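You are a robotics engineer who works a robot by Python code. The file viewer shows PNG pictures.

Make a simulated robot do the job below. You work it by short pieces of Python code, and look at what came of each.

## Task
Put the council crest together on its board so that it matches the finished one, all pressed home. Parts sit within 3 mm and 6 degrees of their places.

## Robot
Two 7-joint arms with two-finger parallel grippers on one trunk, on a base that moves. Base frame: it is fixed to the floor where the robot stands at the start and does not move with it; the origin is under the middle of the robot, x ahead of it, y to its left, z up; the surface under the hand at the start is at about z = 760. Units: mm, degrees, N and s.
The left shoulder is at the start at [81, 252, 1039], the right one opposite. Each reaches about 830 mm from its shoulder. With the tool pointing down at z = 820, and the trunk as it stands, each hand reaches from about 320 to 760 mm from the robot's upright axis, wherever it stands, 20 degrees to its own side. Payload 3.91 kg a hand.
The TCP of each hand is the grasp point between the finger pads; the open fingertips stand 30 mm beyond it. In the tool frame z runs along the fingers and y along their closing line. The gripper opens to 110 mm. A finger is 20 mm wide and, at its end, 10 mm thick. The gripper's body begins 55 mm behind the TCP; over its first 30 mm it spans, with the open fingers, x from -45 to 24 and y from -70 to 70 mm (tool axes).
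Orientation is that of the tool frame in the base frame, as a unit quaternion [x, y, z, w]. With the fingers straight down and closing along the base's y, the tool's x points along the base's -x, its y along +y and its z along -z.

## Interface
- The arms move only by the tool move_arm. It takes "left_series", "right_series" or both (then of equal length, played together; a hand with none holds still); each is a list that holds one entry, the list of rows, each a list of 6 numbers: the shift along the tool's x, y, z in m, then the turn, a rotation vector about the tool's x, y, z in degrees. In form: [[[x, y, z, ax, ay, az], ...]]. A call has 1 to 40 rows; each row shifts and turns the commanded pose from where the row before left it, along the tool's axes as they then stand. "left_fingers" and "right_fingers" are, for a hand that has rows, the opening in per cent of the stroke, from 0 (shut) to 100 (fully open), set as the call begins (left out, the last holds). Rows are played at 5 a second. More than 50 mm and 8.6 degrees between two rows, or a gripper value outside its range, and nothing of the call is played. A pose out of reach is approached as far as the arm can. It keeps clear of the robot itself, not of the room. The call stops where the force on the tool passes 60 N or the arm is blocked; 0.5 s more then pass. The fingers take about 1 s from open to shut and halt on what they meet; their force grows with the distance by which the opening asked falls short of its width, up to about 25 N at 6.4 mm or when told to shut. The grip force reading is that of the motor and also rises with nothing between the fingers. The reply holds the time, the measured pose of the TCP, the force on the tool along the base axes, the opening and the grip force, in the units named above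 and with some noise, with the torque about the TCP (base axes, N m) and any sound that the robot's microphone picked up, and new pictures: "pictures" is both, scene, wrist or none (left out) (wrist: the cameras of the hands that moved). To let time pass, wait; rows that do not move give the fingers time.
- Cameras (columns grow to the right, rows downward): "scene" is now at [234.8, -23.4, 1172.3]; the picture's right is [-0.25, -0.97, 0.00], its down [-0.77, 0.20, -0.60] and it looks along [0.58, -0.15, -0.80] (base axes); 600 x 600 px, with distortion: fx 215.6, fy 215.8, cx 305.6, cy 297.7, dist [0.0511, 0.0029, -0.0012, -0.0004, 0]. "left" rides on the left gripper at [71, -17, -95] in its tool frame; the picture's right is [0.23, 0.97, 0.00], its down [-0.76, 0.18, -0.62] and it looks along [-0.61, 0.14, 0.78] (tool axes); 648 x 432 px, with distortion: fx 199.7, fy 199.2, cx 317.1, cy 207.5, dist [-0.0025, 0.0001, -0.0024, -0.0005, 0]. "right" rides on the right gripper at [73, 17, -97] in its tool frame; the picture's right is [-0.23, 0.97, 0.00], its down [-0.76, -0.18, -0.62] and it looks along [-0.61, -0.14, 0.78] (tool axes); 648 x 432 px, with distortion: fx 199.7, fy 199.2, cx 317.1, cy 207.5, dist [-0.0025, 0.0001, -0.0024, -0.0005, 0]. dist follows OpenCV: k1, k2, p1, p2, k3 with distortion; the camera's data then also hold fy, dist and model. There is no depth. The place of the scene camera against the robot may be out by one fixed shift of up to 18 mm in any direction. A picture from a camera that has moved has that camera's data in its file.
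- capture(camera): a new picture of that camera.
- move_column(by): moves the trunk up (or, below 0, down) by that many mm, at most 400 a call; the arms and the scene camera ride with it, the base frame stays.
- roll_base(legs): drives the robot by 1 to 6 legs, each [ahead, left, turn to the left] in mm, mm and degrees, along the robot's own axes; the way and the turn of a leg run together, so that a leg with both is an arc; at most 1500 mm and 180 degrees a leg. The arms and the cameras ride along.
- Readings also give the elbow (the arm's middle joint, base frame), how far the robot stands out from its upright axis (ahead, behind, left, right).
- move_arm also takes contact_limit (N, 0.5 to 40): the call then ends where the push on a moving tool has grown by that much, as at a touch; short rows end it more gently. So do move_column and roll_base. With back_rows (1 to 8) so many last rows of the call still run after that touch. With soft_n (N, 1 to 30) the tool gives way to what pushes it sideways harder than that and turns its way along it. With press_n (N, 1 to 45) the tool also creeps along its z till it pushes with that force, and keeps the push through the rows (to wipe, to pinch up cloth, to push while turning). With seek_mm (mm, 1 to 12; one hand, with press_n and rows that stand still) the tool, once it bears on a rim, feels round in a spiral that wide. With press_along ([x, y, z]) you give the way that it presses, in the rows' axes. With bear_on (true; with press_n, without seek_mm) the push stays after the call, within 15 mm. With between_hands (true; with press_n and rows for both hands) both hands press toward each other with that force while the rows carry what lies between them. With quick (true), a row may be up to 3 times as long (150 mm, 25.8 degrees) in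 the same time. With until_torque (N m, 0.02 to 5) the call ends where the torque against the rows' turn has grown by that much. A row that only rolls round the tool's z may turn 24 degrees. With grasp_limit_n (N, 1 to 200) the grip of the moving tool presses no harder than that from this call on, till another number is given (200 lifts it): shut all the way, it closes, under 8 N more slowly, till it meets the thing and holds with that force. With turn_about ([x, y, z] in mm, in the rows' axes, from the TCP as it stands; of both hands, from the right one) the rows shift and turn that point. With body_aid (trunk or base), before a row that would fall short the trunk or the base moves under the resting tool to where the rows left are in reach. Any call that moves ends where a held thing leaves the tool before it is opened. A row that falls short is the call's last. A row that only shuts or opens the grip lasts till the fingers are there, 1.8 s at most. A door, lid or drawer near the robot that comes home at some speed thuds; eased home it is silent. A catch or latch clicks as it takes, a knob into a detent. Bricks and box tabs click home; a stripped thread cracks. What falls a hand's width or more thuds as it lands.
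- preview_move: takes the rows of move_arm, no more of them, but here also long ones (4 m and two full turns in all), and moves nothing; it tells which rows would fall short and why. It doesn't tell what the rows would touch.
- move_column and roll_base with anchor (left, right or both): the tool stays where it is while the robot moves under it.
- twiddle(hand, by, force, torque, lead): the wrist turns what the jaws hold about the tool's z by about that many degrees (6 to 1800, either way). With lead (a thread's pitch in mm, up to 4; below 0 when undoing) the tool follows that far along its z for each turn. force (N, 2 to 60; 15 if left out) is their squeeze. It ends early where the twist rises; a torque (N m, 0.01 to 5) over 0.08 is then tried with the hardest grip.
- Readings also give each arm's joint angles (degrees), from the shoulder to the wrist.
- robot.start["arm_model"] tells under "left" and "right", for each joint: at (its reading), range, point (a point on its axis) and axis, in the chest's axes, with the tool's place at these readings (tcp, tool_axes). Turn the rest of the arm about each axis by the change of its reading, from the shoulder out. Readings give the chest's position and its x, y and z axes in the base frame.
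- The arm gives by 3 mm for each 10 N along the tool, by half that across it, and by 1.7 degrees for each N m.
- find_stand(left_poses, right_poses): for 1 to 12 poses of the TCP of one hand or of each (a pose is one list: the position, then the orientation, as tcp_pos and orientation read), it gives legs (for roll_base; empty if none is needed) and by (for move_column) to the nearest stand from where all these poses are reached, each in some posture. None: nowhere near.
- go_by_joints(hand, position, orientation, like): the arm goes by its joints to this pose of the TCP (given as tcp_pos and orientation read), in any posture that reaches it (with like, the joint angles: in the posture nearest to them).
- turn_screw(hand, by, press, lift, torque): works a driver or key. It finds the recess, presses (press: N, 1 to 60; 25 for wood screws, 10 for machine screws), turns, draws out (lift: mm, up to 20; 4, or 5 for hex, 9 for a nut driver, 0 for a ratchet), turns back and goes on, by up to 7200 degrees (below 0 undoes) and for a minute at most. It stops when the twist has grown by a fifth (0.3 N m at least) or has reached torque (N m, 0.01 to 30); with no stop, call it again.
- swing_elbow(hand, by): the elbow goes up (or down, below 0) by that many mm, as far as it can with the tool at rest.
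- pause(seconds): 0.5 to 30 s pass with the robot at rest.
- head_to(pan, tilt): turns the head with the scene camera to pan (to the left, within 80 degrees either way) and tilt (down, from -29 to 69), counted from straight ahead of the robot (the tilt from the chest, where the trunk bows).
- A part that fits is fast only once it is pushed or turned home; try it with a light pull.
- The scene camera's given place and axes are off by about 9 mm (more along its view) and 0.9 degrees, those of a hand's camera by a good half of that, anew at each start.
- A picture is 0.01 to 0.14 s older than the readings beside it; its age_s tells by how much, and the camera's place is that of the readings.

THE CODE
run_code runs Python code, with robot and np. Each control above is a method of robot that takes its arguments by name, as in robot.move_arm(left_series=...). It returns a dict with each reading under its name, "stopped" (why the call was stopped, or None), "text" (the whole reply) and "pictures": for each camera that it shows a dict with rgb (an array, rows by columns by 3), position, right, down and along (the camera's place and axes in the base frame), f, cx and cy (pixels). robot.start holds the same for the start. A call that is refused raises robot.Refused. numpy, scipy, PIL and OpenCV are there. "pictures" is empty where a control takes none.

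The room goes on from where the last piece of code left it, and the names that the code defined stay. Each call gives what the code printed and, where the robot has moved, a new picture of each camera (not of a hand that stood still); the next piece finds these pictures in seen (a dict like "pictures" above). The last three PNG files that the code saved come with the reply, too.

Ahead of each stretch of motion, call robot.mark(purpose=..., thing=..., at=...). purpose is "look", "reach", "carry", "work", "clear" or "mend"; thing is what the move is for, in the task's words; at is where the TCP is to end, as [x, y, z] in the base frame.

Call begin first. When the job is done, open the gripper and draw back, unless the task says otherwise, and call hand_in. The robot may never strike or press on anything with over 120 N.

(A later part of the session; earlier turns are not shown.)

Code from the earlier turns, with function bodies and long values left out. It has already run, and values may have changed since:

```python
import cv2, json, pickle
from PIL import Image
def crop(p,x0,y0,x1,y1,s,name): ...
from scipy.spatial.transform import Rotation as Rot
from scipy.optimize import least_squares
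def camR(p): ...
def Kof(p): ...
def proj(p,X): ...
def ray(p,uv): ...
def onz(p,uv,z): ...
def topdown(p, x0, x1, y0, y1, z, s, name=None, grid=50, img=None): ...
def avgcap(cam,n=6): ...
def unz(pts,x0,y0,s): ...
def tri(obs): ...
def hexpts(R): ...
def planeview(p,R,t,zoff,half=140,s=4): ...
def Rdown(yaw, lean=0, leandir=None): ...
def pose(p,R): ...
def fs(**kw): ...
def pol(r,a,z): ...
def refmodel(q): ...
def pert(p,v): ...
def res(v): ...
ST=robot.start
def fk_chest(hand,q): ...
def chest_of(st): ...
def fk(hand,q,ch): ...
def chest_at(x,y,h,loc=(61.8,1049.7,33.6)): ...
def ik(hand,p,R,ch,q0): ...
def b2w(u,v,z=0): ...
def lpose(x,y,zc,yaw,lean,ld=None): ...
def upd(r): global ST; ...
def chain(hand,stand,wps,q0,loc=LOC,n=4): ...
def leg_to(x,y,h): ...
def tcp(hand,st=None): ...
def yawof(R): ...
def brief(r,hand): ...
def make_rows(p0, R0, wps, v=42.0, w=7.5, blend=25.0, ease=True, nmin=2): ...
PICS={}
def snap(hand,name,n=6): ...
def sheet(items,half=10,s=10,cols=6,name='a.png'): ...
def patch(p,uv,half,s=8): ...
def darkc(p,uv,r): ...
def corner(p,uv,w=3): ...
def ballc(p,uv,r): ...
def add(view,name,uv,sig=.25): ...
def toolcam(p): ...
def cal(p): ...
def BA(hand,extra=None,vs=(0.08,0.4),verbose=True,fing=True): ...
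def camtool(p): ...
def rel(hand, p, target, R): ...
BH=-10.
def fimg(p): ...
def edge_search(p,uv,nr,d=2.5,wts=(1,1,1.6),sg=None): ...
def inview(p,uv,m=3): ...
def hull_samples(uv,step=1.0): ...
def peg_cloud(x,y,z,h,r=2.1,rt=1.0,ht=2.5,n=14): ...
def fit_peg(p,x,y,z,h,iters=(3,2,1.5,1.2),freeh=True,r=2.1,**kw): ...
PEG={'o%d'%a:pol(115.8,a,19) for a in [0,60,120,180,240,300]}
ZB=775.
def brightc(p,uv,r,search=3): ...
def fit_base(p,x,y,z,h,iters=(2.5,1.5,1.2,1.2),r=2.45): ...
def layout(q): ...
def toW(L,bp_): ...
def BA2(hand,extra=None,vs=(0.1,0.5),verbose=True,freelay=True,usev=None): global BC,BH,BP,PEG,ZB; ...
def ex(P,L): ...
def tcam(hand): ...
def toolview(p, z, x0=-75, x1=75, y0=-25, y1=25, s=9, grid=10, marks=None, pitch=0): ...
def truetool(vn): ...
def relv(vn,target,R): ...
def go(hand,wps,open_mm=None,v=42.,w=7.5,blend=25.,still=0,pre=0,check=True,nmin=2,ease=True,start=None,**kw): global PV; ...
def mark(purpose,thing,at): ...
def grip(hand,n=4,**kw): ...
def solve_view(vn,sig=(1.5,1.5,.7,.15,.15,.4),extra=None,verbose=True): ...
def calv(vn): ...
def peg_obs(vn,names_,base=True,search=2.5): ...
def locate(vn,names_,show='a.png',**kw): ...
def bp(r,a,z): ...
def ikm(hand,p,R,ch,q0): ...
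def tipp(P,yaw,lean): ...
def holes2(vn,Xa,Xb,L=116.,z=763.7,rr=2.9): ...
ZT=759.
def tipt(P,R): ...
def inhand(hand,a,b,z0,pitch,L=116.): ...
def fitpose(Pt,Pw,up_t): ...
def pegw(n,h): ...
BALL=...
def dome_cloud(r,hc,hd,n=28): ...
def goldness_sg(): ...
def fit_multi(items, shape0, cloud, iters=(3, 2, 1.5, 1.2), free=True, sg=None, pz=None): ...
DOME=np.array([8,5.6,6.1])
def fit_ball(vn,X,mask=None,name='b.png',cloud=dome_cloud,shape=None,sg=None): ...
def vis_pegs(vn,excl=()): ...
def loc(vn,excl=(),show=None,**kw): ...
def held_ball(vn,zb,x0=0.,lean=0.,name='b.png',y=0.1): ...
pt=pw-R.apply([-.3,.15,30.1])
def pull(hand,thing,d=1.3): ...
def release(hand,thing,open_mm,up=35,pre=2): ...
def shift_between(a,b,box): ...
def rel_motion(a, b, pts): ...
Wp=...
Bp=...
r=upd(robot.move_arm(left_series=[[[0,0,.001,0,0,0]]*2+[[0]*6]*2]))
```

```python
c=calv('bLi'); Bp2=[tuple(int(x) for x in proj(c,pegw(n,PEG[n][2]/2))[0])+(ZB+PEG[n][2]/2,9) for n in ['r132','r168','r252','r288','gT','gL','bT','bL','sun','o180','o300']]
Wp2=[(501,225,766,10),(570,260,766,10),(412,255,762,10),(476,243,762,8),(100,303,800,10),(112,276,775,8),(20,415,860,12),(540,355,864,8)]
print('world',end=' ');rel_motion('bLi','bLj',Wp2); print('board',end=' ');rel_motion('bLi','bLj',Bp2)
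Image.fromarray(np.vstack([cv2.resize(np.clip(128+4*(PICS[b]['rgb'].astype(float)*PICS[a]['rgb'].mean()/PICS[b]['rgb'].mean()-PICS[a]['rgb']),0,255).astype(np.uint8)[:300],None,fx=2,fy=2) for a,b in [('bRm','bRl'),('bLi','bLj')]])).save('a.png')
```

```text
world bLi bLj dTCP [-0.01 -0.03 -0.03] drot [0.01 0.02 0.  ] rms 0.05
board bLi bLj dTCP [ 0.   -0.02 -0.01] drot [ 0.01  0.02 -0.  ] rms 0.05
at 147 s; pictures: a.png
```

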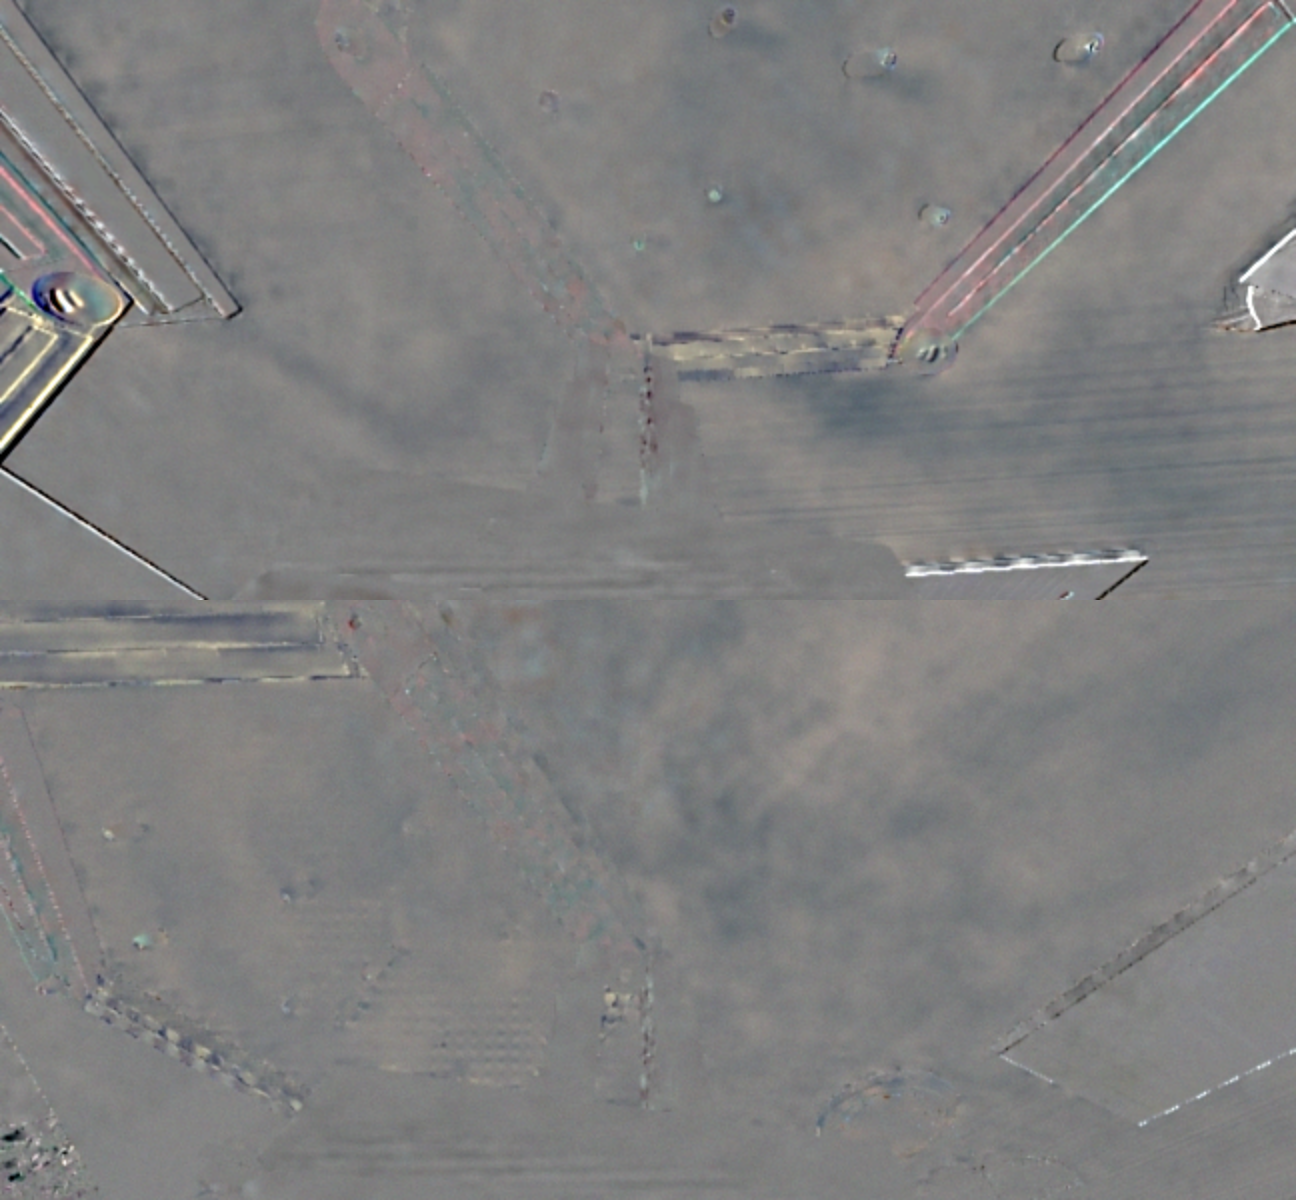

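```python
release('left','second corner cap',32)
R=Rdown(-95); t=BALL['899']+[0,0,32.8]
mark('reach','third corner cap',t)
go('left',[([700,150,880],Rdown(-45)),([850,300,880],Rdown(-70)),(t+[0,-5,70],R),(t+[0,0,26],R)],blend=45)
p=snap('left','b9h'); print(camtool(p)[0],yawof(camtool(p)[1])); 
def fit_ball(vn,X,name='b.png'):
    p=PICS[vn]; c=calv(vn)
    sh,P,outl,e=fit_multi([(p,c,np.array(X,float),np.eye(3),None)],DOME,dome_cloud,iters=(5,4,3,2),free=False,sg=goldness_sg())
    sh,P,outl,e=fit_multi([(p,c,P[0],np.eye(3),None)],DOME+[.15,0,.2],dome_cloud,iters=(1.2,1.2),free=False,sg=None)
    print('ball',P[0].round(2),'err',round(e,2)); sheet([(vn,p,outl[0].mean(0),outl[0])],30,8,1,name); return P[0]
X=fit_ball('b9h',BALL['899'])
```

```text
t=148.4 left p=[612.6  38.9 855.5] yaw=-27.77 z=[ 0.001  0.004 -1.   ] F=[-0.6, -0.8, -0.7] M=[-0.02, 0.03, -0.04] open=32.1 gf=0.0 q=[97.9, 21.5, -81.6, 98.8, 72.6, -93.9, 104.3] el=[800.7, 283.7, 1032.6] base=[305.0, 403.8, -56.8] chest=[330.0, 365.3, 1143.0] stopped=None
   >> left joints allow a turn about the tool's z of: [270.0, -80.0]
t=152.3 left p=[901.1 502.9 817.3] yaw=-95.11 z=[-0.004 -0.001 -1.   ] F=[-0.2, 0.1, 0.4] M=[-0.04, -0.01, -0.03] open=32.1 gf=0.0 q=[87.8, 110.0, -94.7, 119.3, 82.5, -57.4, -27.3] el=[778.3, 727.8, 1177.9] base=[305.0, 403.8, -56.8] chest=[327.7, 365.0, 1145.9] stopped=None
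   >> left joints allow a turn about the tool's z of: [140.0, -200.0]
[900.03920018 503.48283281 816.63425542] -95.13602289111509
ball [899.07 504.25 759.  ] err 0.54
at 152 s; pictures: scene, left, b.png
```

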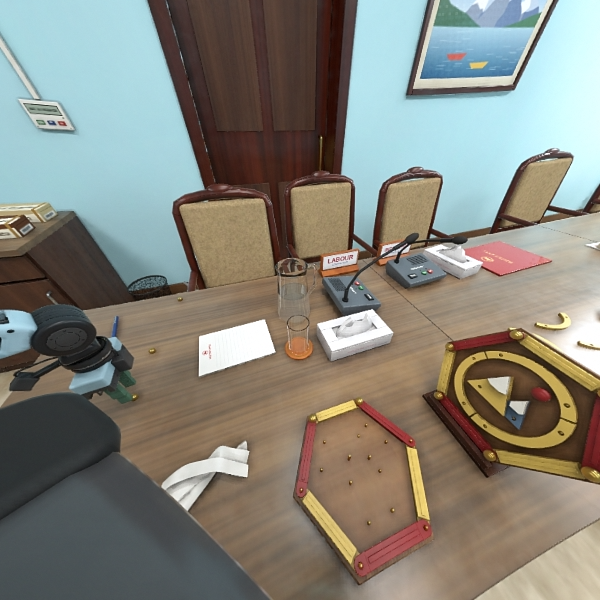

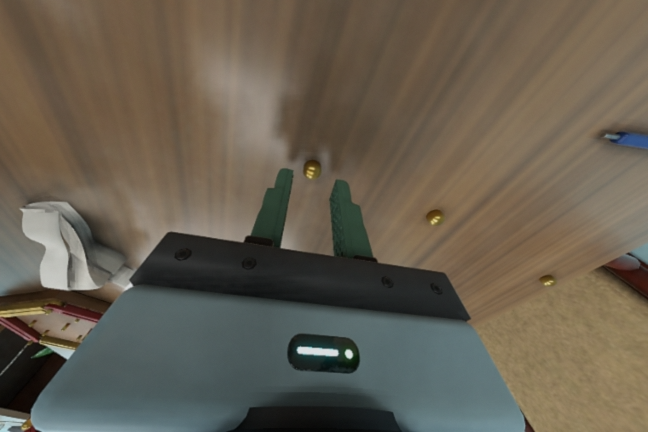

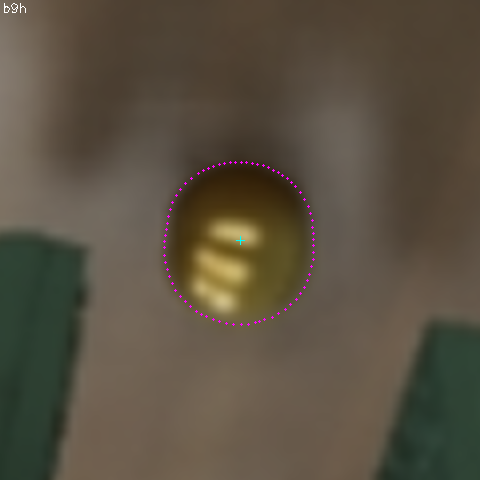

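```python
def zmix(vn): return .5*(camtool(PICS[vn])[0][2]+PICS[vn]['tcp'][2])
def down_to(vn,P,R,v=10):
    P=np.array(P,float); P[2]+=truetool(vn)[0][2]-zmix(vn); return go(PICS[vn]['hand'],[relv(vn,P,R)],v=v)
print(onz(cal(p),ballc(p,(434,217),8),ZT+5))
down_to('b9h',X+[0,0,32.4],R)
grip('left',3)
p=snap('left','b9c'); print(camtool(p)[0]); zb=zmix('b9c')-ZT
R=Rdown(BH-120); pw=pegw('o240',10.7); pt=pw+[0,0,zb]
mark('carry','third corner cap',pt)
p0,R0=tcp('left')
go('left',[(p0+[0,-5,75],R0),([830,280,875],Rdown(-103)),([600,150,875],Rdown(-118)),(pt+[5,-5,45],R),(pt+[0,0,14],R)],blend=45)
p=snap('left','b9p',10); print(camtool(p)[0],yawof(camtool(p)[1]))
o1,i1=held_ball('b9c',zb); o2,i2=held_ball('b9p',zb); sheet([i1,i2],25,10,2,'b.png'); loc('b9p',show='a.png')
```

```text
[[1033.02738208  469.02825672  764.        ]]
t=153.6 left p=[900.  502.6 791.9] yaw=-95.19 z=[ 0.     0.006 -1.   ] F=[0.1, -0.5, 0.7] M=[-0.02, 0.0, 0.02] open=32.1 gf=0.0 q=[88.0, 107.5, -98.6, 117.8, 79.4, -54.4, -25.3] el=[786.7, 721.1, 1167.7] base=[305.0, 403.8, -56.8] chest=[329.6, 363.5, 1144.8] stopped=None
   >> left joints allow a turn about the tool's z of: [140.0, -200.0]
t=154.8 left p=[899.6 502.8 792. ] yaw=-95.19 z=[ 0.009  0.002 -1.   ] F=[-0.4, -0.4, -0.1] M=[-0.02, 0.0, -0.01] open=14.8 gf=24.7 q=[87.9, 107.7, -98.7, 118.2, 78.9, -53.9, -24.9] el=[783.7, 721.0, 1165.3] base=[305.0, 403.8, -56.8] chest=[329.6, 363.5, 1144.8] stopped=None
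   >> left joints allow a turn about the tool's z of: [140.0, -200.0]
[898.2601695  504.30398029 792.09206659]
t=159.5 left p=[433.1 188.  837.6] yaw=-129.59 z=[-0.008  0.003 -1.   ] F=[0.6, 0.1, 0.5] M=[-0.01, -0.02, 0.0] open=14.8 gf=25.2 q=[95.6, 9.0, -96.1, 127.2, 67.5, -94.9, 45.5] el=[738.6, 239.8, 1009.9] base=[305.0, 403.8, -56.8] chest=[328.0, 364.8, 1143.4] stopped=None
   >> left joints allow a turn about the tool's z of: [220.0, -130.0]
[432.19036316 186.81173754 838.40979536] -129.56205761130485
held b9c [ 0.69  0.1  33.05] 0.63
held b9p [ 0.46  0.1  33.05] 0.74
['r48', 'r132', 'r168', 'r252', 'r288', 'r12', 'gT', 'gL', 'bT', 'bL', 'sun']
b9p shift [-0.21  1.61 -1.53] rot [0.05 0.08 0.28] rms 0.26 {'r132_t': 0.8, 'sun_t': 0.7}
  true tool [432.21 188.31 836.87] -129.28 [-0.0101 -0.0011 -0.9999]
at 159 s; pictures: scene, left, b.png, a.png
```

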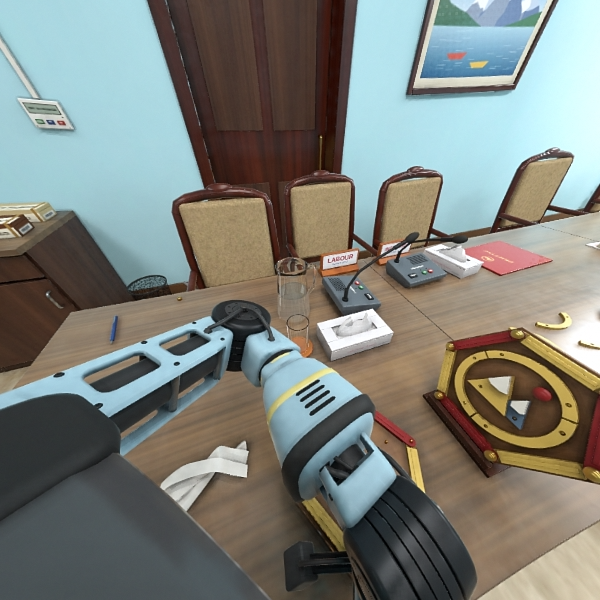

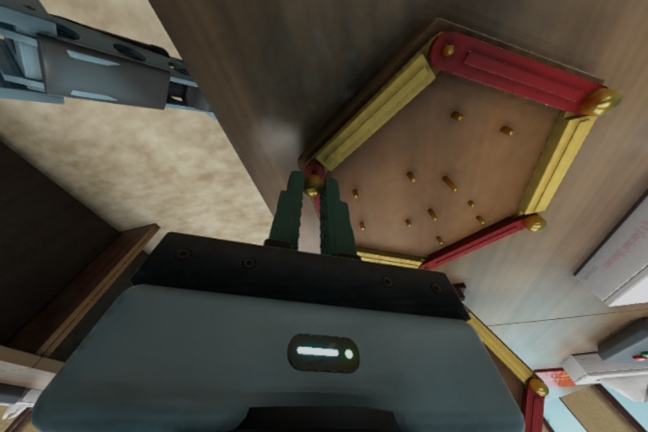

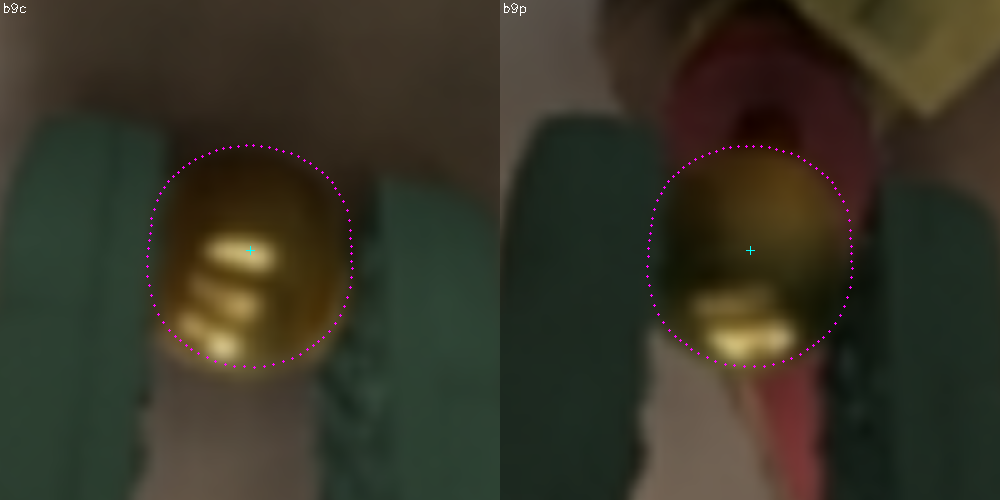

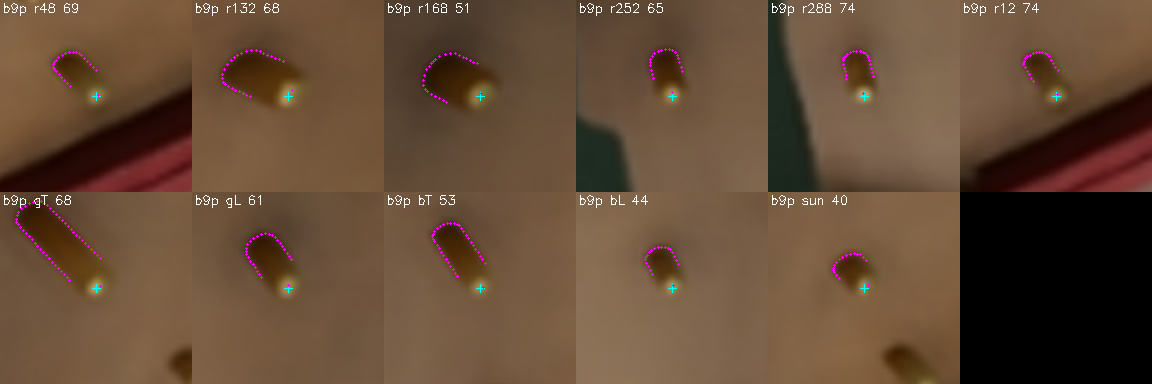

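```python
def press_cap(vn,o,pw,R,thing,over=4,lim=7):
    hand=PICS[vn]['hand']; pt=pw-R.apply(o); print('seat',pt.round(2)); mark('work','press the '+thing+' home',pt)
    r=go(hand,[relv(vn,pt+[0,0,9],R),relv(vn,pt+[0,0,-over],R)],v=2.5,blend=1,contact_limit=lim,still=1)
    return 'snap' in r['text']
def pull_check(hand,vn,thing,d=1.3):
    a=snap(hand,vn+'i'); f=pull(hand,thing,d); b=snap(hand,vn+'j')
    loc(vn+'i'); loc(vn+'j'); print('rise against the board',(truetool(vn+'j')[0]-truetool(vn+'i')[0]).round(2),'in the world',round(zmix(vn+'j')-zmix(vn+'i'),2),'force',f)
    Image.fromarray(cv2.resize(np.clip(128+4*(b['rgb'].astype(float)*a['rgb'].mean()/b['rgb'].mean()-a['rgb']),0,255).astype(np.uint8)[:300],None,fx=1.5,fy=1.5)).save('c.png')
if press_cap('b9p',[.3,.15,zb],pw,R,'third corner cap'): pull_check('left','b9','third corner cap')
```

```text
seat [432.08 187.29 820.43]
t=162.0 left p=[432.3 186.6 819.4] yaw=-130.10 z=[ 0.004  0.002 -1.   ] F=[0.1, 0.9, 0.5] M=[-0.04, -0.03, -0.04] open=14.7 gf=25.4 q=[94.5, 8.7, -98.2, 125.5, 65.3, -94.0, 44.2] el=[735.5, 242.4, 1003.8] base=[305.0, 403.8, -56.8] chest=[328.0, 364.9, 1143.4] stopped=stopped in row 10 (left hand): the force on the tool changed by as much as was asked; the commanded pose now lies on the row's line, as far along as the tool got
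   >> left joints allow a turn about the tool's z of: [230.0, -140.0]
   >> heard: snap
   >> stopped in row 10 (left hand): the force on the tool changed by as much as was asked; the commanded pose now lies on the row's line, as far along as the tool got
t=163.0 left p=[432.3 186.6 819.4] yaw=-130.10 z=[ 0.004  0.002 -1.   ] F=[-0.5, -0.5, -4.3] M=[-0.01, -0.03, -0.03] open=14.7 gf=25.1 q=[94.5, 8.7, -98.2, 125.5, 65.3, -94.0, 44.2] el=[737.1, 241.8, 1004.3] base=[305.0, 403.8, -56.8] chest=[328.1, 364.7, 1143.4] stopped=None
   >> left joints allow a turn about the tool's z of: [230.0, -140.0]
['r48', 'r132', 'r168', 'r252', 'r288', 'r12', 'gT', 'gL', 'bT', 'bL', 'sun']
b9i shift [-0.52 -0.45 -0.06] rot [-0.06  0.06  0.32] rms 0.27 {'r132_t': 0.8, 'sun_t': 0.9}
  true tool [432.28 187.2  819.6 ] -129.87 [ 4.e-03  4.e-04 -1.e+00]
['r48', 'r132', 'r168', 'r252', 'r288', 'r12', 'gT', 'gL', 'bT', 'bL', 'sun']
b9j shift [-0.47 -0.48 -0.07] rot [-0.06  0.07  0.31] rms 0.29 {'r132_t': 1.0, 'sun_t': 0.9}
  true tool [432.29 187.22 819.67] -129.87 [ 3.7e-03  9.0e-04 -1.0e+00]
rise against the board [0.02 0.02 0.07] in the world 0.04 force -4.3
at 163 s; pictures: scene, left, c.png
```

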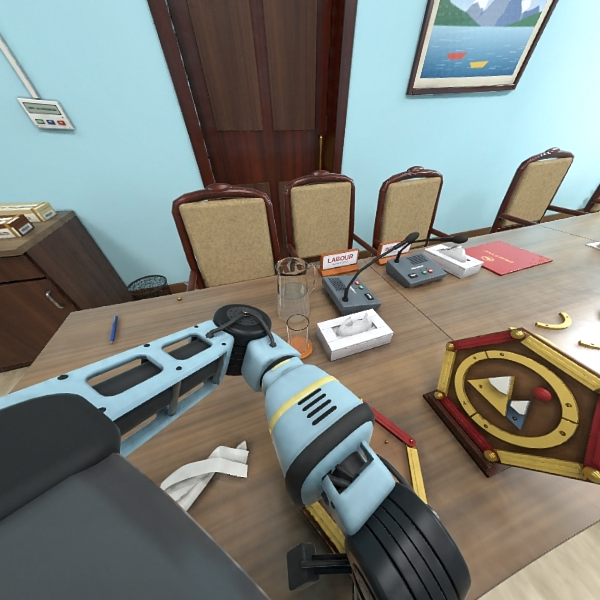

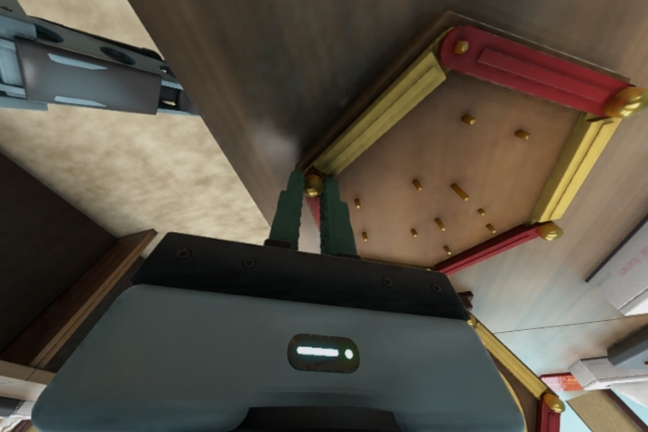

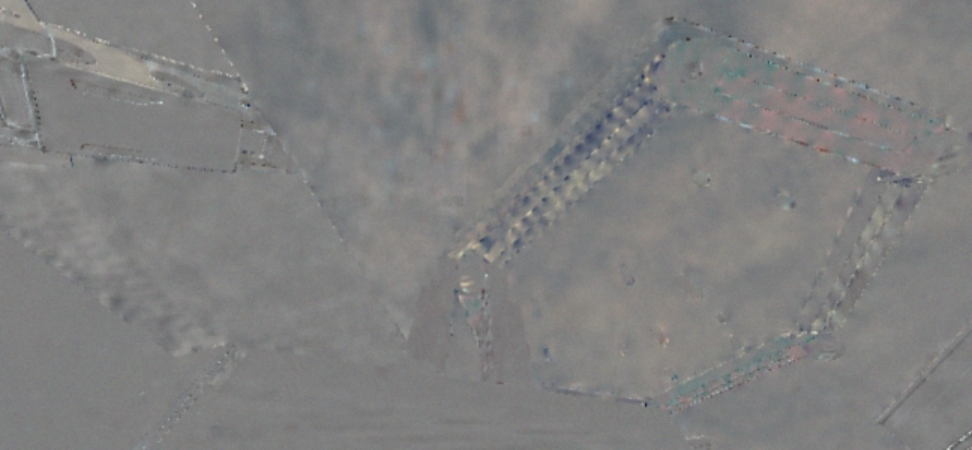

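```python
release('left','third corner cap',32)
R=Rdown(-60); BALL['1033']=np.array([1033,468.5,ZT]); t=BALL['1033']+[0,0,32.5]
mark('reach','fourth corner cap',t)
go('left',[([600,150,880],Rdown(-110)),([830,270,880],Rdown(-85)),(t+[-5,-5,70],R),(t+[0,0,26],R)],blend=45)
p=snap('left','b10h'); print(camtool(p)[0],yawof(camtool(p)[1])); X=fit_ball('b10h',BALL['1033'])
```

```text
t=164.8 left p=[431.4 185.6 855.5] yaw=-130.10 z=[ 0.004 -0.    -1.   ] F=[-0.6, 1.6, -0.6] M=[0.02, -0.01, 0.01] open=31.5 gf=0.1 q=[97.1, 7.8, -93.6, 127.8, 70.6, -97.3, 46.0] el=[733.2, 236.9, 1019.0] base=[305.0, 403.8, -56.8] chest=[328.0, 364.8, 1143.4] stopped=None
   >> left joints allow a turn about the tool's z of: [220.0, -130.0]
t=169.3 left p=[1032.6  468.8  819.5] yaw=-60.26 z=[-0.001 -0.002 -1.   ] F=[-0.4, -0.8, -0.2] M=[0.0, -0.01, -0.01] open=31.5 gf=0.1 q=[85.3, 94.5, -82.7, 88.8, 93.3, -65.6, -9.8] el=[830.5, 666.3, 1134.2] base=[305.0, 403.8, -56.8] chest=[330.1, 364.6, 1142.5] stopped=None
   >> left joints allow a turn about the tool's z of: [160.0, -180.0]
[1032.88495491  468.19298982  820.25073804] -60.316983672009556
ball [1035.59  465.32  759.  ] err 0.47
at 169 s; pictures: scene, left, b.png
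```

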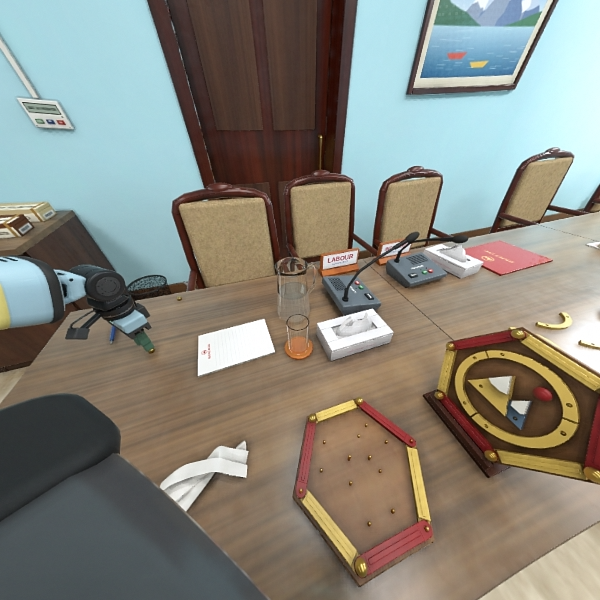

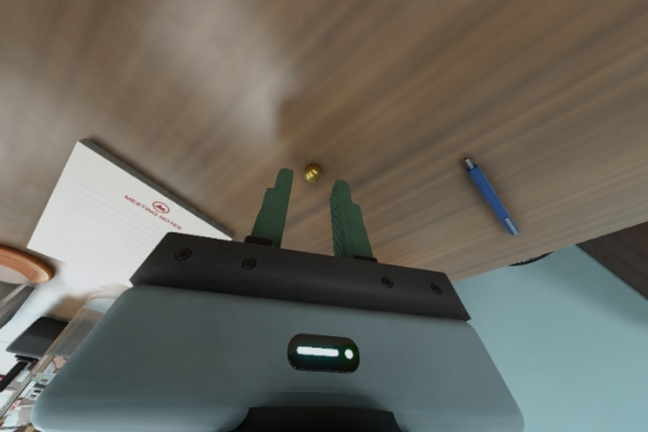

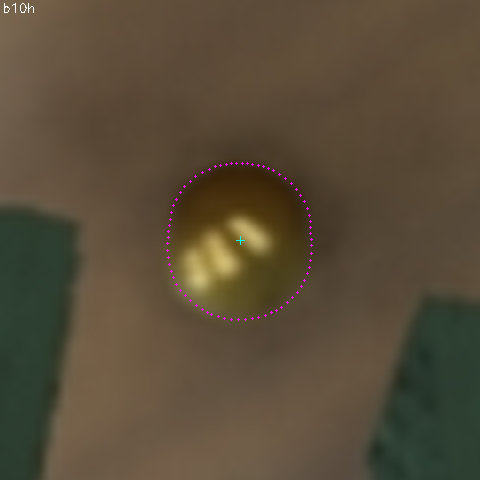

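```python
down_to('b10h',X+[0,0,32.4],R)
grip('left',3)
p=snap('left','b10c'); print(camtool(p)[0]); zb=zmix('b10c')-ZT
R=Rdown(BH-60); pw=pegw('o300',10.5); pt=pw+[0,0,zb]
mark('carry','fourth corner cap',pt)
p0,R0=tcp('left')
go('left',[(p0+[-5,-5,75],R0),([810,255,875],Rdown(-63)),(pt+[15,8,50],R),(pt+[0,0,14],R)],blend=45)
p=snap('left','b10p',10); print(camtool(p)[0],yawof(camtool(p)[1]))
o1,i1=held_ball('b10c',zb); o2,i2=held_ball('b10p',zb); sheet([i1,i2],25,10,2,'b.png'); loc('b10p',show='a.png')
```

```text
t=170.5 left p=[1036.5  466.2  790. ] yaw=-59.85 z=[ 0.003  0.005 -1.   ] F=[0.2, -0.5, -0.4] M=[0.01, 0.01, 0.0] open=31.5 gf=0.0 q=[83.0, 91.5, -84.1, 85.8, 92.8, -62.0, -9.3] el=[842.3, 655.4, 1125.7] base=[305.0, 403.8, -56.8] chest=[330.1, 364.5, 1142.5] stopped=None
   >> left joints allow a turn about the tool's z of: [160.0, -180.0]
t=171.7 left p=[1036.5  466.2  790. ] yaw=-59.85 z=[ 0.003  0.005 -1.   ] F=[0.3, -0.8, 0.2] M=[-0.01, 0.05, -0.01] open=14.8 gf=24.8 q=[83.0, 91.4, -84.1, 85.8, 92.8, -62.1, -9.3] el=[842.3, 655.4, 1125.7] base=[305.0, 403.8, -56.8] chest=[330.1, 364.5, 1142.5] stopped=None
   >> left joints allow a turn about the tool's z of: [160.0, -180.0]
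[1035.98759419  467.251287    791.08725547]
t=176.5 left p=[413.5  70.7 834.9] yaw=-69.32 z=[-0.003 -0.005 -1.   ] F=[0.3, -0.3, 0.6] M=[0.0, -0.01, 0.02] open=14.8 gf=24.9 q=[95.3, -0.8, -89.8, 101.9, 68.5, -94.5, 89.2] el=[688.8, 210.8, 1008.7] base=[305.0, 403.8, -56.8] chest=[330.1, 364.4, 1142.0] stopped=None
   >> left joints allow a turn about the tool's z of: [260.0, -90.0]
[412.87014686  71.99356535 833.78007551] -69.27938737687909
held b10c [ 0.82  0.1  31.54] 0.56
held b10p [ 1.18  0.1  31.54] 0.41
['r48', 'r132', 'r168', 'r252', 'r288', 'r12', 'gT', 'gL', 'bT', 'bL', 'sun']
b10p shift [0.09 0.08 0.14] rot [-0.11 -0.09  0.19] rms 0.29 {'gT_t': 1.3, 'bT_t': 1.0}
  true tool [413.36  72.03 834.12] -69.09 [-0.0023 -0.0074 -1.    ]
at 176 s; pictures: scene, left, b.png, a.png
```

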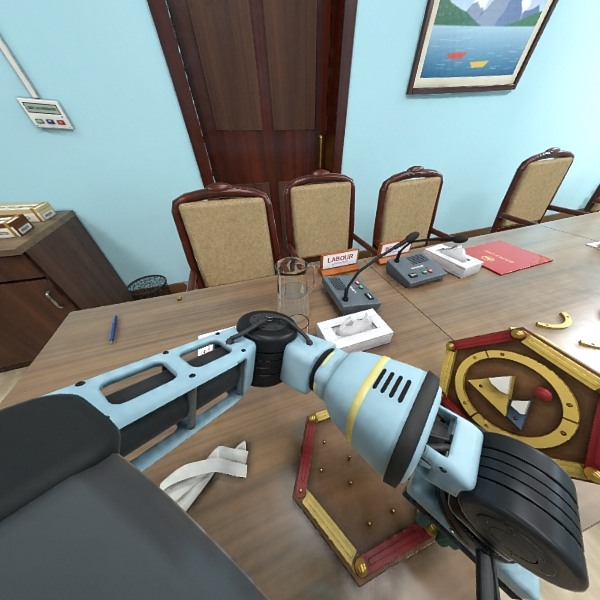

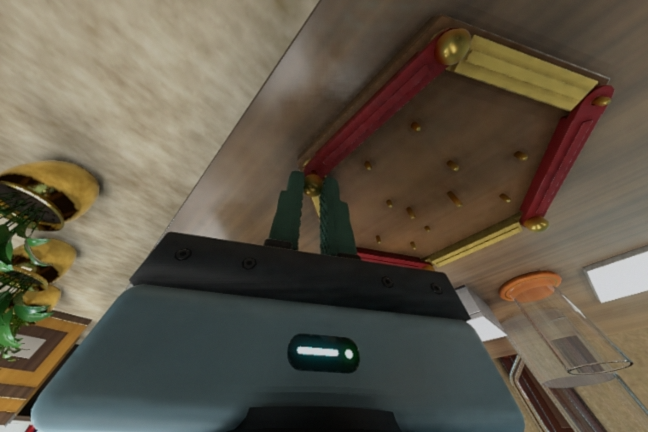

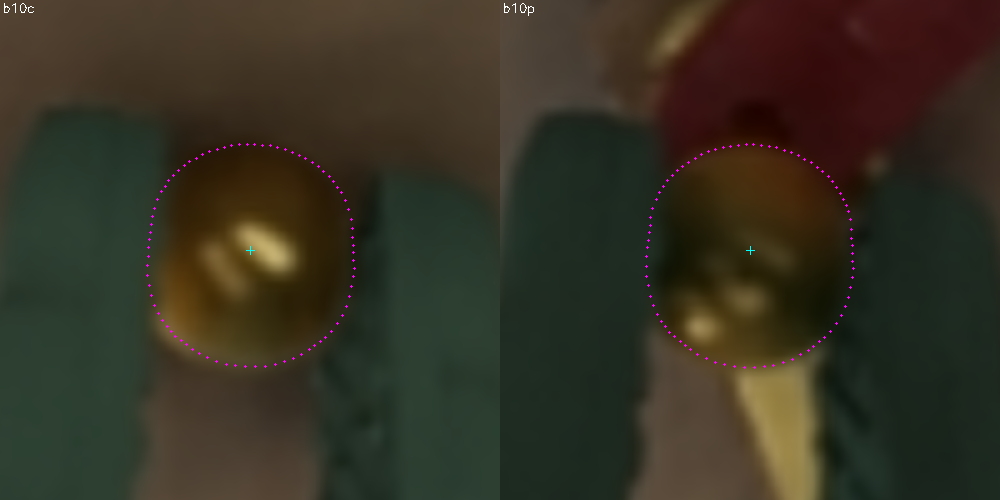

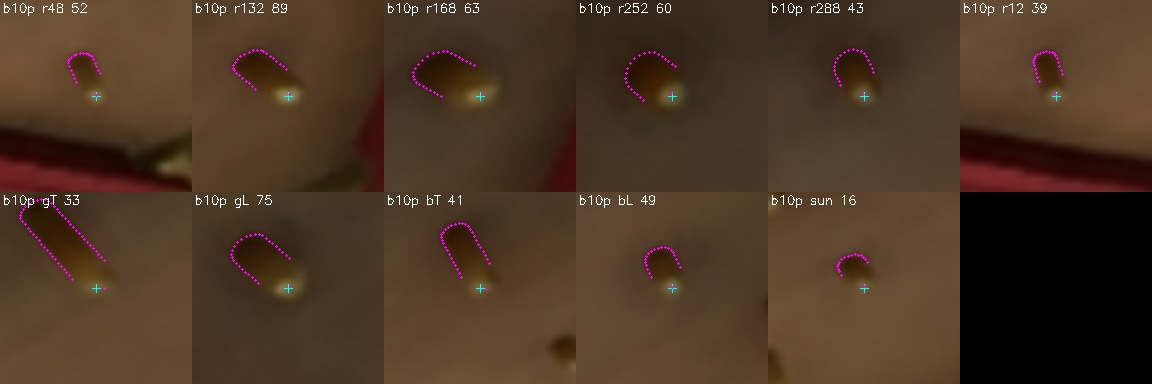

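```python
if press_cap('b10p',[1.0,.15,zb],pw,R,'fourth corner cap'): pull_check('left','b10','fourth corner cap',1.1)
ch=chest_of(ST)
for ln in [28,30,32,34]:
    print(ln,np.round(ikm('left',tipt([1256.5,376,765],Rdown(-9.7,ln)),Rdown(-9.7,ln),ch,np.array([100,60,-100,60,80,-60,40.]))[0]),[np.round(ikm('left',tipt(pegw('o0',h),Rdown(yw,ln)),Rdown(yw,ln),ch,np.array([100,10,-100,100,70,-90,120.]))[0]) for yw,h in [(-9.7,18),(-40,18),(-40,80)]])
```

```text
seat [413.05  72.09 818.73]
t=179.0 left p=[413.6  71.2 820.6] yaw=-70.37 z=[ 0.002  0.003 -1.   ] F=[-0.8, -0.3, 0.8] M=[0.0, -0.03, 0.01] open=14.8 gf=25.2 q=[94.2, -1.0, -91.1, 100.6, 67.4, -93.6, 87.5] el=[687.2, 209.8, 1005.8] base=[305.0, 403.8, -56.8] chest=[330.1, 364.5, 1142.0] stopped=stopped in row 10 (left hand): the force on the tool changed by as much as was asked; the commanded pose now lies on the row's line, as far along as the tool got
   >> left joints allow a turn about the tool's z of: [260.0, -100.0]
   >> stopped in row 10 (left hand): the force on the tool changed by as much as was asked; the commanded pose now lies on the row's line, as far along as the tool got
28 [ 94.  59. -90.  28.  93. -44.  19.] [array([ 108.,  -10., -107.,   84.,   67.,  -97.,  145.]), array([ 104.,   -2., -103.,   98.,   51.,  -94.,  121.]), array([ 113.,   -1., -101.,  102.,   60.,  -96.,  122.])]
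30 [ 94.  61. -92.  34.  90. -41.  25.] [array([ 109.,  -12., -108.,   84.,   67.,  -98.,  146.]), array([ 105.,   -2., -105.,   99.,   50.,  -94.,  123.]), array([ 114.,   -2., -102.,  103.,   59.,  -96.,  124.])]
32 [ 94.  63. -94.  38.  87. -38.  29.] [array([ 109.,  -13., -109.,   83.,   67.,  -98.,  147.]), array([ 105.,   -3., -106.,   99.,   49.,  -95.,  124.]), array([ 116.,   -3., -104.,  103.,   59.,  -95.,  126.])]
34 [ 94.  65. -94.  41.  83. -36.  34.] [array([ 110.,  -14., -111.,   82.,   67.,  -99.,  147.]), array([ 106.,   -4., -107.,   99.,   48.,  -95.,  126.]), array([ 117.,   -4., -106.,  103.,   58.,  -95.,  128.])]
at 179 s; pictures: scene, left
```

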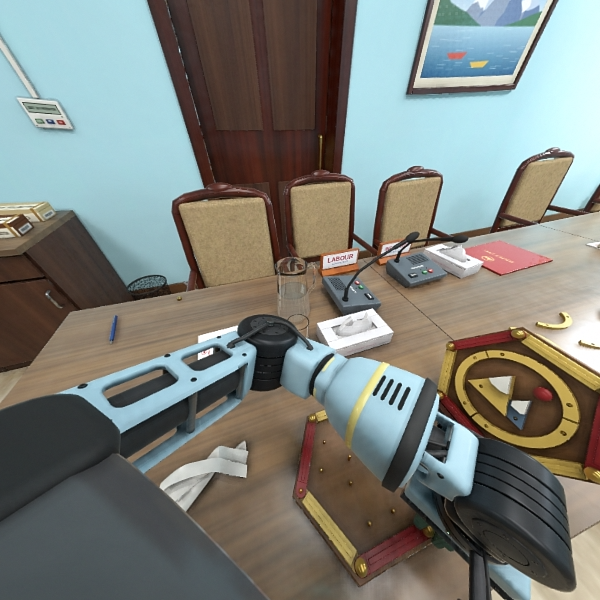

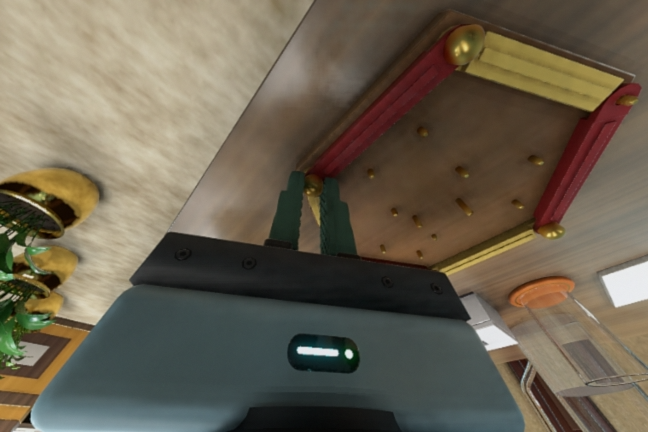

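```python
p=snap('left','b10k'); loc('b10k')
def regrip_press(hand,thing,up=1.5,open_mm=19):
    p0,R0=tcp(hand); mark('mend',thing+', not yet home',p0+[0,0,up]); U=lambda d:list(R0.inv().apply([0,0,d/1000]))+[0,0,0]
    r=upd(robot.move_arm(**{hand+'_series':[[[0.]*6,[0.]*6,U(up),[0.]*6]],hand+'_fingers':open_mm/1.1})); brief(r,hand)
    grip(hand,2)
    mark('work','press the '+thing+' home',p0)
    r=upd(robot.move_arm(**{hand+'_series':[[U(-1.5)]*4+[[0.]*6]]},contact_limit=7)); brief(r,hand); return 'snap' in r['text']
if regrip_press('left','fourth corner cap',1.6): pull_check('left','b10','fourth corner cap',1.1)
```

```text
['r48', 'r132', 'r168', 'r252', 'r288', 'r12', 'gT', 'gL', 'bT', 'bL', 'sun']
b10k shift [ 0.76 -0.28 -0.42] rot [-0.06 -0.06  0.26] rms 0.46 {'r132_t': 1.0, 'gT_t': 1.8, 'bT_t': 0.8, 'sun_t': 1.7}
  true tool [412.93  72.4  819.81] -70.12 [-4.e-04 -5.e-04 -1.e+00]
t=179.9 left p=[413.3  72.  820.7] yaw=-70.37 z=[ 0.002  0.003 -1.   ] F=[0.5, 0.0, -0.3] M=[0.0, -0.03, -0.01] open=18.6 gf=0.1 q=[94.2, -1.0, -91.0, 100.7, 67.5, -93.7, 87.6] el=[687.2, 209.8, 1005.8] base=[305.0, 403.8, -56.8] chest=[330.1, 364.4, 1142.1] stopped=None
   >> left joints allow a turn about the tool's z of: [260.0, -100.0]
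t=180.8 left p=[413.4  72.  820.7] yaw=-70.37 z=[ 0.002  0.003 -1.   ] F=[-0.4, -0.8, 0.3] M=[-0.02, 0.0, -0.02] open=14.6 gf=25.3 q=[94.3, -1.0, -91.0, 100.7, 67.5, -93.7, 87.6] el=[687.2, 209.8, 1005.8] base=[305.0, 403.8, -56.8] chest=[330.1, 364.4, 1142.1] stopped=None
   >> left joints allow a turn about the tool's z of: [260.0, -100.0]
t=182.1 left p=[414.3  71.5 819.9] yaw=-70.37 z=[ 0.003  0.    -1.   ] F=[0.3, -0.7, -0.6] M=[0.01, 0.0, -0.01] open=14.6 gf=25.0 q=[94.1, -1.0, -91.0, 100.7, 67.3, -93.7, 87.5] el=[685.1, 212.6, 1002.1] base=[305.0, 403.8, -56.8] chest=[330.2, 364.5, 1142.0] stopped=stopped in row 4 (left hand): the force on the tool changed by as much as was asked; the commanded pose now lies on the row's line, as far along as the tool got
   >> left joints allow a turn about the tool's z of: [260.0, -100.0]
   >> heard: snap
   >> stopped in row 4 (left hand): the force on the tool changed by as much as was asked; the commanded pose now lies on the row's line, as far along as the tool got
t=183.2 left p=[414.3  71.5 819.9] yaw=-70.37 z=[ 0.002  0.003 -1.   ] F=[-0.5, 0.5, 0.1] M=[-0.06, -0.02, -0.02] open=14.6 gf=25.1 q=[94.1, -0.9, -91.0, 100.7, 67.3, -93.7, 87.5] el=[685.1, 212.6, 1002.1] base=[305.0, 403.8, -56.8] chest=[330.2, 364.3, 1142.0] stopped=None
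   >> left joints allow a turn about the tool's z of: [260.0, -100.0]
['r48', 'r132', 'r168', 'r252', 'r288', 'r12', 'gT', 'gL', 'bT', 'bL', 'sun']
b10i shift [ 0.72 -0.42 -0.31] rot [-0.05 -0.05  0.28] rms 0.29 {'r132_t': 1.2}
  true tool [413.21  72.47 819.72] -70.12 [-1.e-04 -4.e-04 -1.e+00]
['r48', 'r132', 'r168', 'r252', 'r288', 'r12', 'gT', 'gL', 'bT', 'bL', 'sun']
b10j shift [ 0.63 -0.38 -0.32] rot [-0.07 -0.07  0.29] rms 0.38 {'r48_t': 1.7, 'r132_t': 1.0}
  true tool [413.23  72.44 819.7 ] -70.11 [-2.e-04 -2.e-04 -1.e+00]
rise against the board [ 0.02 -0.03 -0.02] in the world -0.03 force 0.1
at 183 s; pictures: scene, c.png
```

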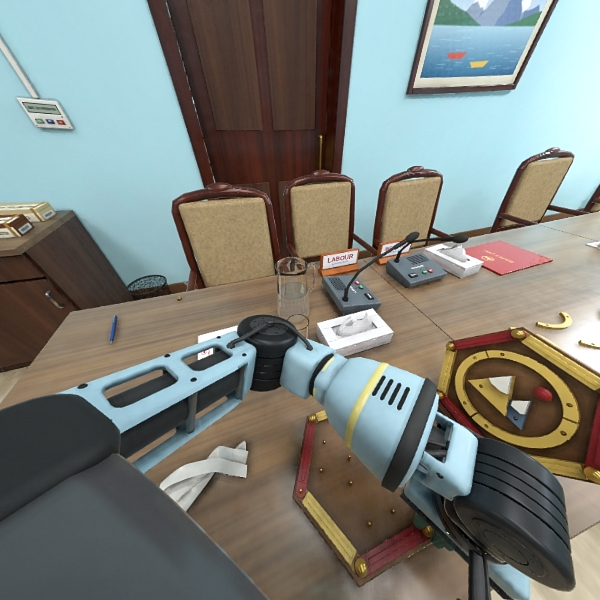

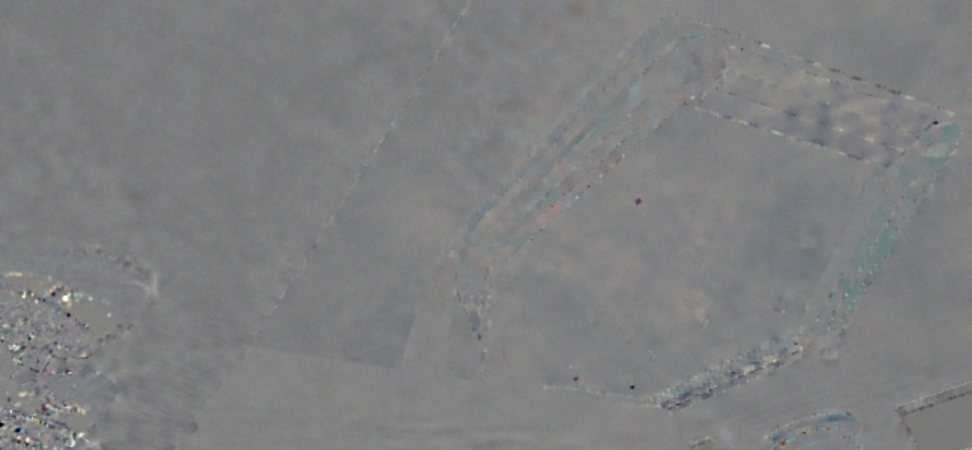

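```python
pull_check('left','b10','fourth corner cap',1.3)
```

```text
t=185.1 left p=[414.7  71.4 821.3] yaw=-70.37 z=[ 0.001  0.002 -1.   ] F=[0.5, -0.5, -0.3] M=[-0.03, 0.03, -0.05] open=14.6 gf=25.3 q=[94.2, -0.9, -90.8, 100.8, 67.4, -93.8, 87.4] el=[689.0, 212.8, 1005.6] base=[305.0, 403.8, -56.8] chest=[330.3, 364.3, 1142.0] stopped=None
   >> left joints allow a turn about the tool's z of: [260.0, -90.0]
['r48', 'r132', 'r168', 'r252', 'r288', 'r12', 'gT', 'gL', 'bT', 'bL', 'sun']
b10i shift [ 0.62 -0.38 -0.31] rot [-0.07 -0.07  0.29] rms 0.37 {'r48_t': 1.6, 'r132_t': 1.0}
  true tool [413.22  72.45 819.71] -70.11 [-2.e-04 -2.e-04 -1.e+00]
['r48', 'r132', 'r168', 'r252', 'r288', 'r12', 'gT', 'gL', 'bT', 'bL', 'sun']
b10j shift [-0.14 -0.23 -1.33] rot [-0.03 -0.04  0.16] rms 0.54 {'r252_t': 0.8, 'r12_t': 0.8, 'gT_t': 1.6, 'bT_t': 1.7, 'sun_t': 2.1}
  true tool [413.15  72.41 820.27] -70.18 [-2.0e-04  1.6e-03 -1.0e+00]
rise against the board [-0.07 -0.04  0.56] in the world 1.52 force -0.3
at 185 s; pictures: scene, c.png
```

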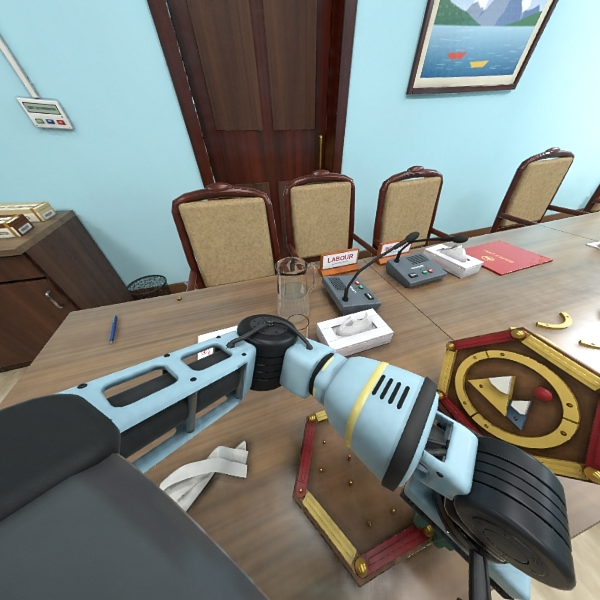

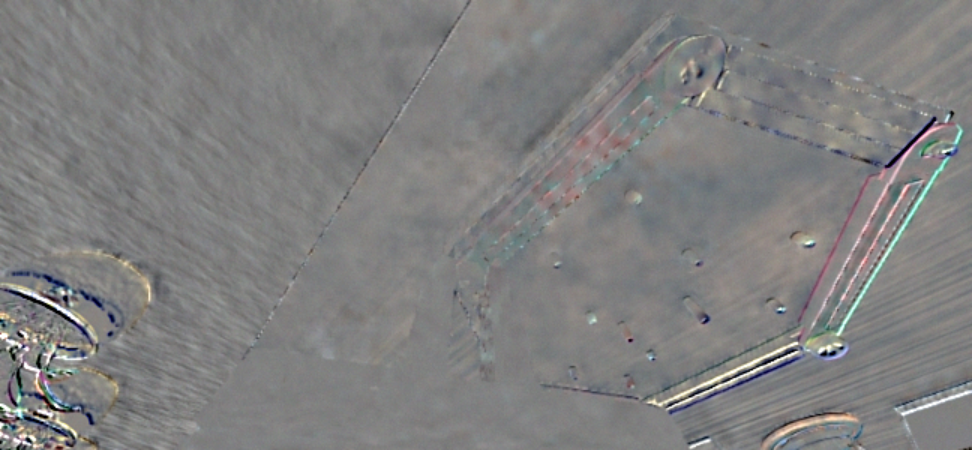

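```python
c=calv('b10i'); Bp2=[tuple(int(x) for x in proj(c,pegw(n,PEG[n][2]/2))[0])+(ZB+PEG[n][2]/2,8) for n in ['r132','r168','r252','r288','gT','gL','bT','bL','sun','r12','r48']]+[(464,46,793,20),(549,230,793,12),(627,100,790,10),(444,12,776,9)]
print('board',end=' ');rel_motion('b10i','b10j',Bp2)
Wp2=[(60,190,100,25),(50,262,100,20),(540,290,762,22),(603,272,766,10),(605,302,766,10),(510,345,800,8),(215,160,760,10),(280,45,760,10),(585,385,864,14)]
print('world',end=' ');rel_motion('b10i','b10j',Wp2)
print(shift_between('b10i','b10j',(306,176,319,196)))
```

```text
board b10i b10j dTCP [ 0.01 -0.21  0.16] drot [ 0.18 -0.08 -0.03] rms 0.14
world b10i b10j dTCP [0.12 0.17 0.68] drot [-0.13 -0.02 -0.04] rms 0.1
(array([-0.03, -0.12]), 0.998)
at 185 s; pictures: none, as the robot has not moved
```

```python
release('left','fourth corner cap',32)
def cornerT(foot,yaw,lean,d=1.5,h=1.4):
    R=Rdown(yaw,lean); K=np.array(foot,float)+[-d*np.cos(np.radians(yaw)),-d*np.sin(np.radians(yaw)),h]; return K-R.apply([9.5,0,30]),R
t,R=cornerT(BALL['far'],-9.7,30); print(t)
mark('reach','fifth corner cap',t)
go('left',[([620,140,885],Rdown(-50,5)),([900,290,885],Rdown(-28,17)),(t+[-25,0,65],R),(t+[-4,0,24],R)],blend=45)
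p=snap('left','bFh'); print(camtool(p)[0],yawof(camtool(p)[1])); X=fit_ball('bFh',BALL['far'])
```

```text
t=187.6 left p=[412.9  70.8 856.7] yaw=-70.37 z=[ 0.004  0.009 -1.   ] F=[0.3, 0.1, -0.5] M=[-0.01, 0.07, -0.01] open=31.7 gf=0.1 q=[96.6, -1.6, -87.4, 102.3, 70.9, -97.6, 88.6] el=[686.9, 206.2, 1017.4] base=[305.0, 403.8, -56.8] chest=[330.2, 364.4, 1142.0] stopped=None
   >> left joints allow a turn about the tool's z of: [260.0, -90.0]
[1248.34551309  377.49387197  791.13076211]
t=192.9 left p=[1243.3  382.3  813.5] yaw=-9.44 z=[ 0.49  -0.085 -0.868] F=[-0.3, -0.6, 0.5] M=[-0.01, 0.01, 0.0] open=31.7 gf=0.0 q=[90.9, 63.6, -76.9, 36.5, 79.7, -46.5, 24.7] el=[876.5, 509.9, 1060.6] base=[305.0, 403.8, -56.8] chest=[328.9, 363.0, 1140.4] stopped=None
   >> left joints allow a turn about the tool's z of: [190.0, -150.0]
[1242.58943045  382.7918636   812.01021325] -9.601206762225004
ball [1256.97  376.43  759.  ] err 0.46
at 193 s; pictures: scene, left, b.png
```

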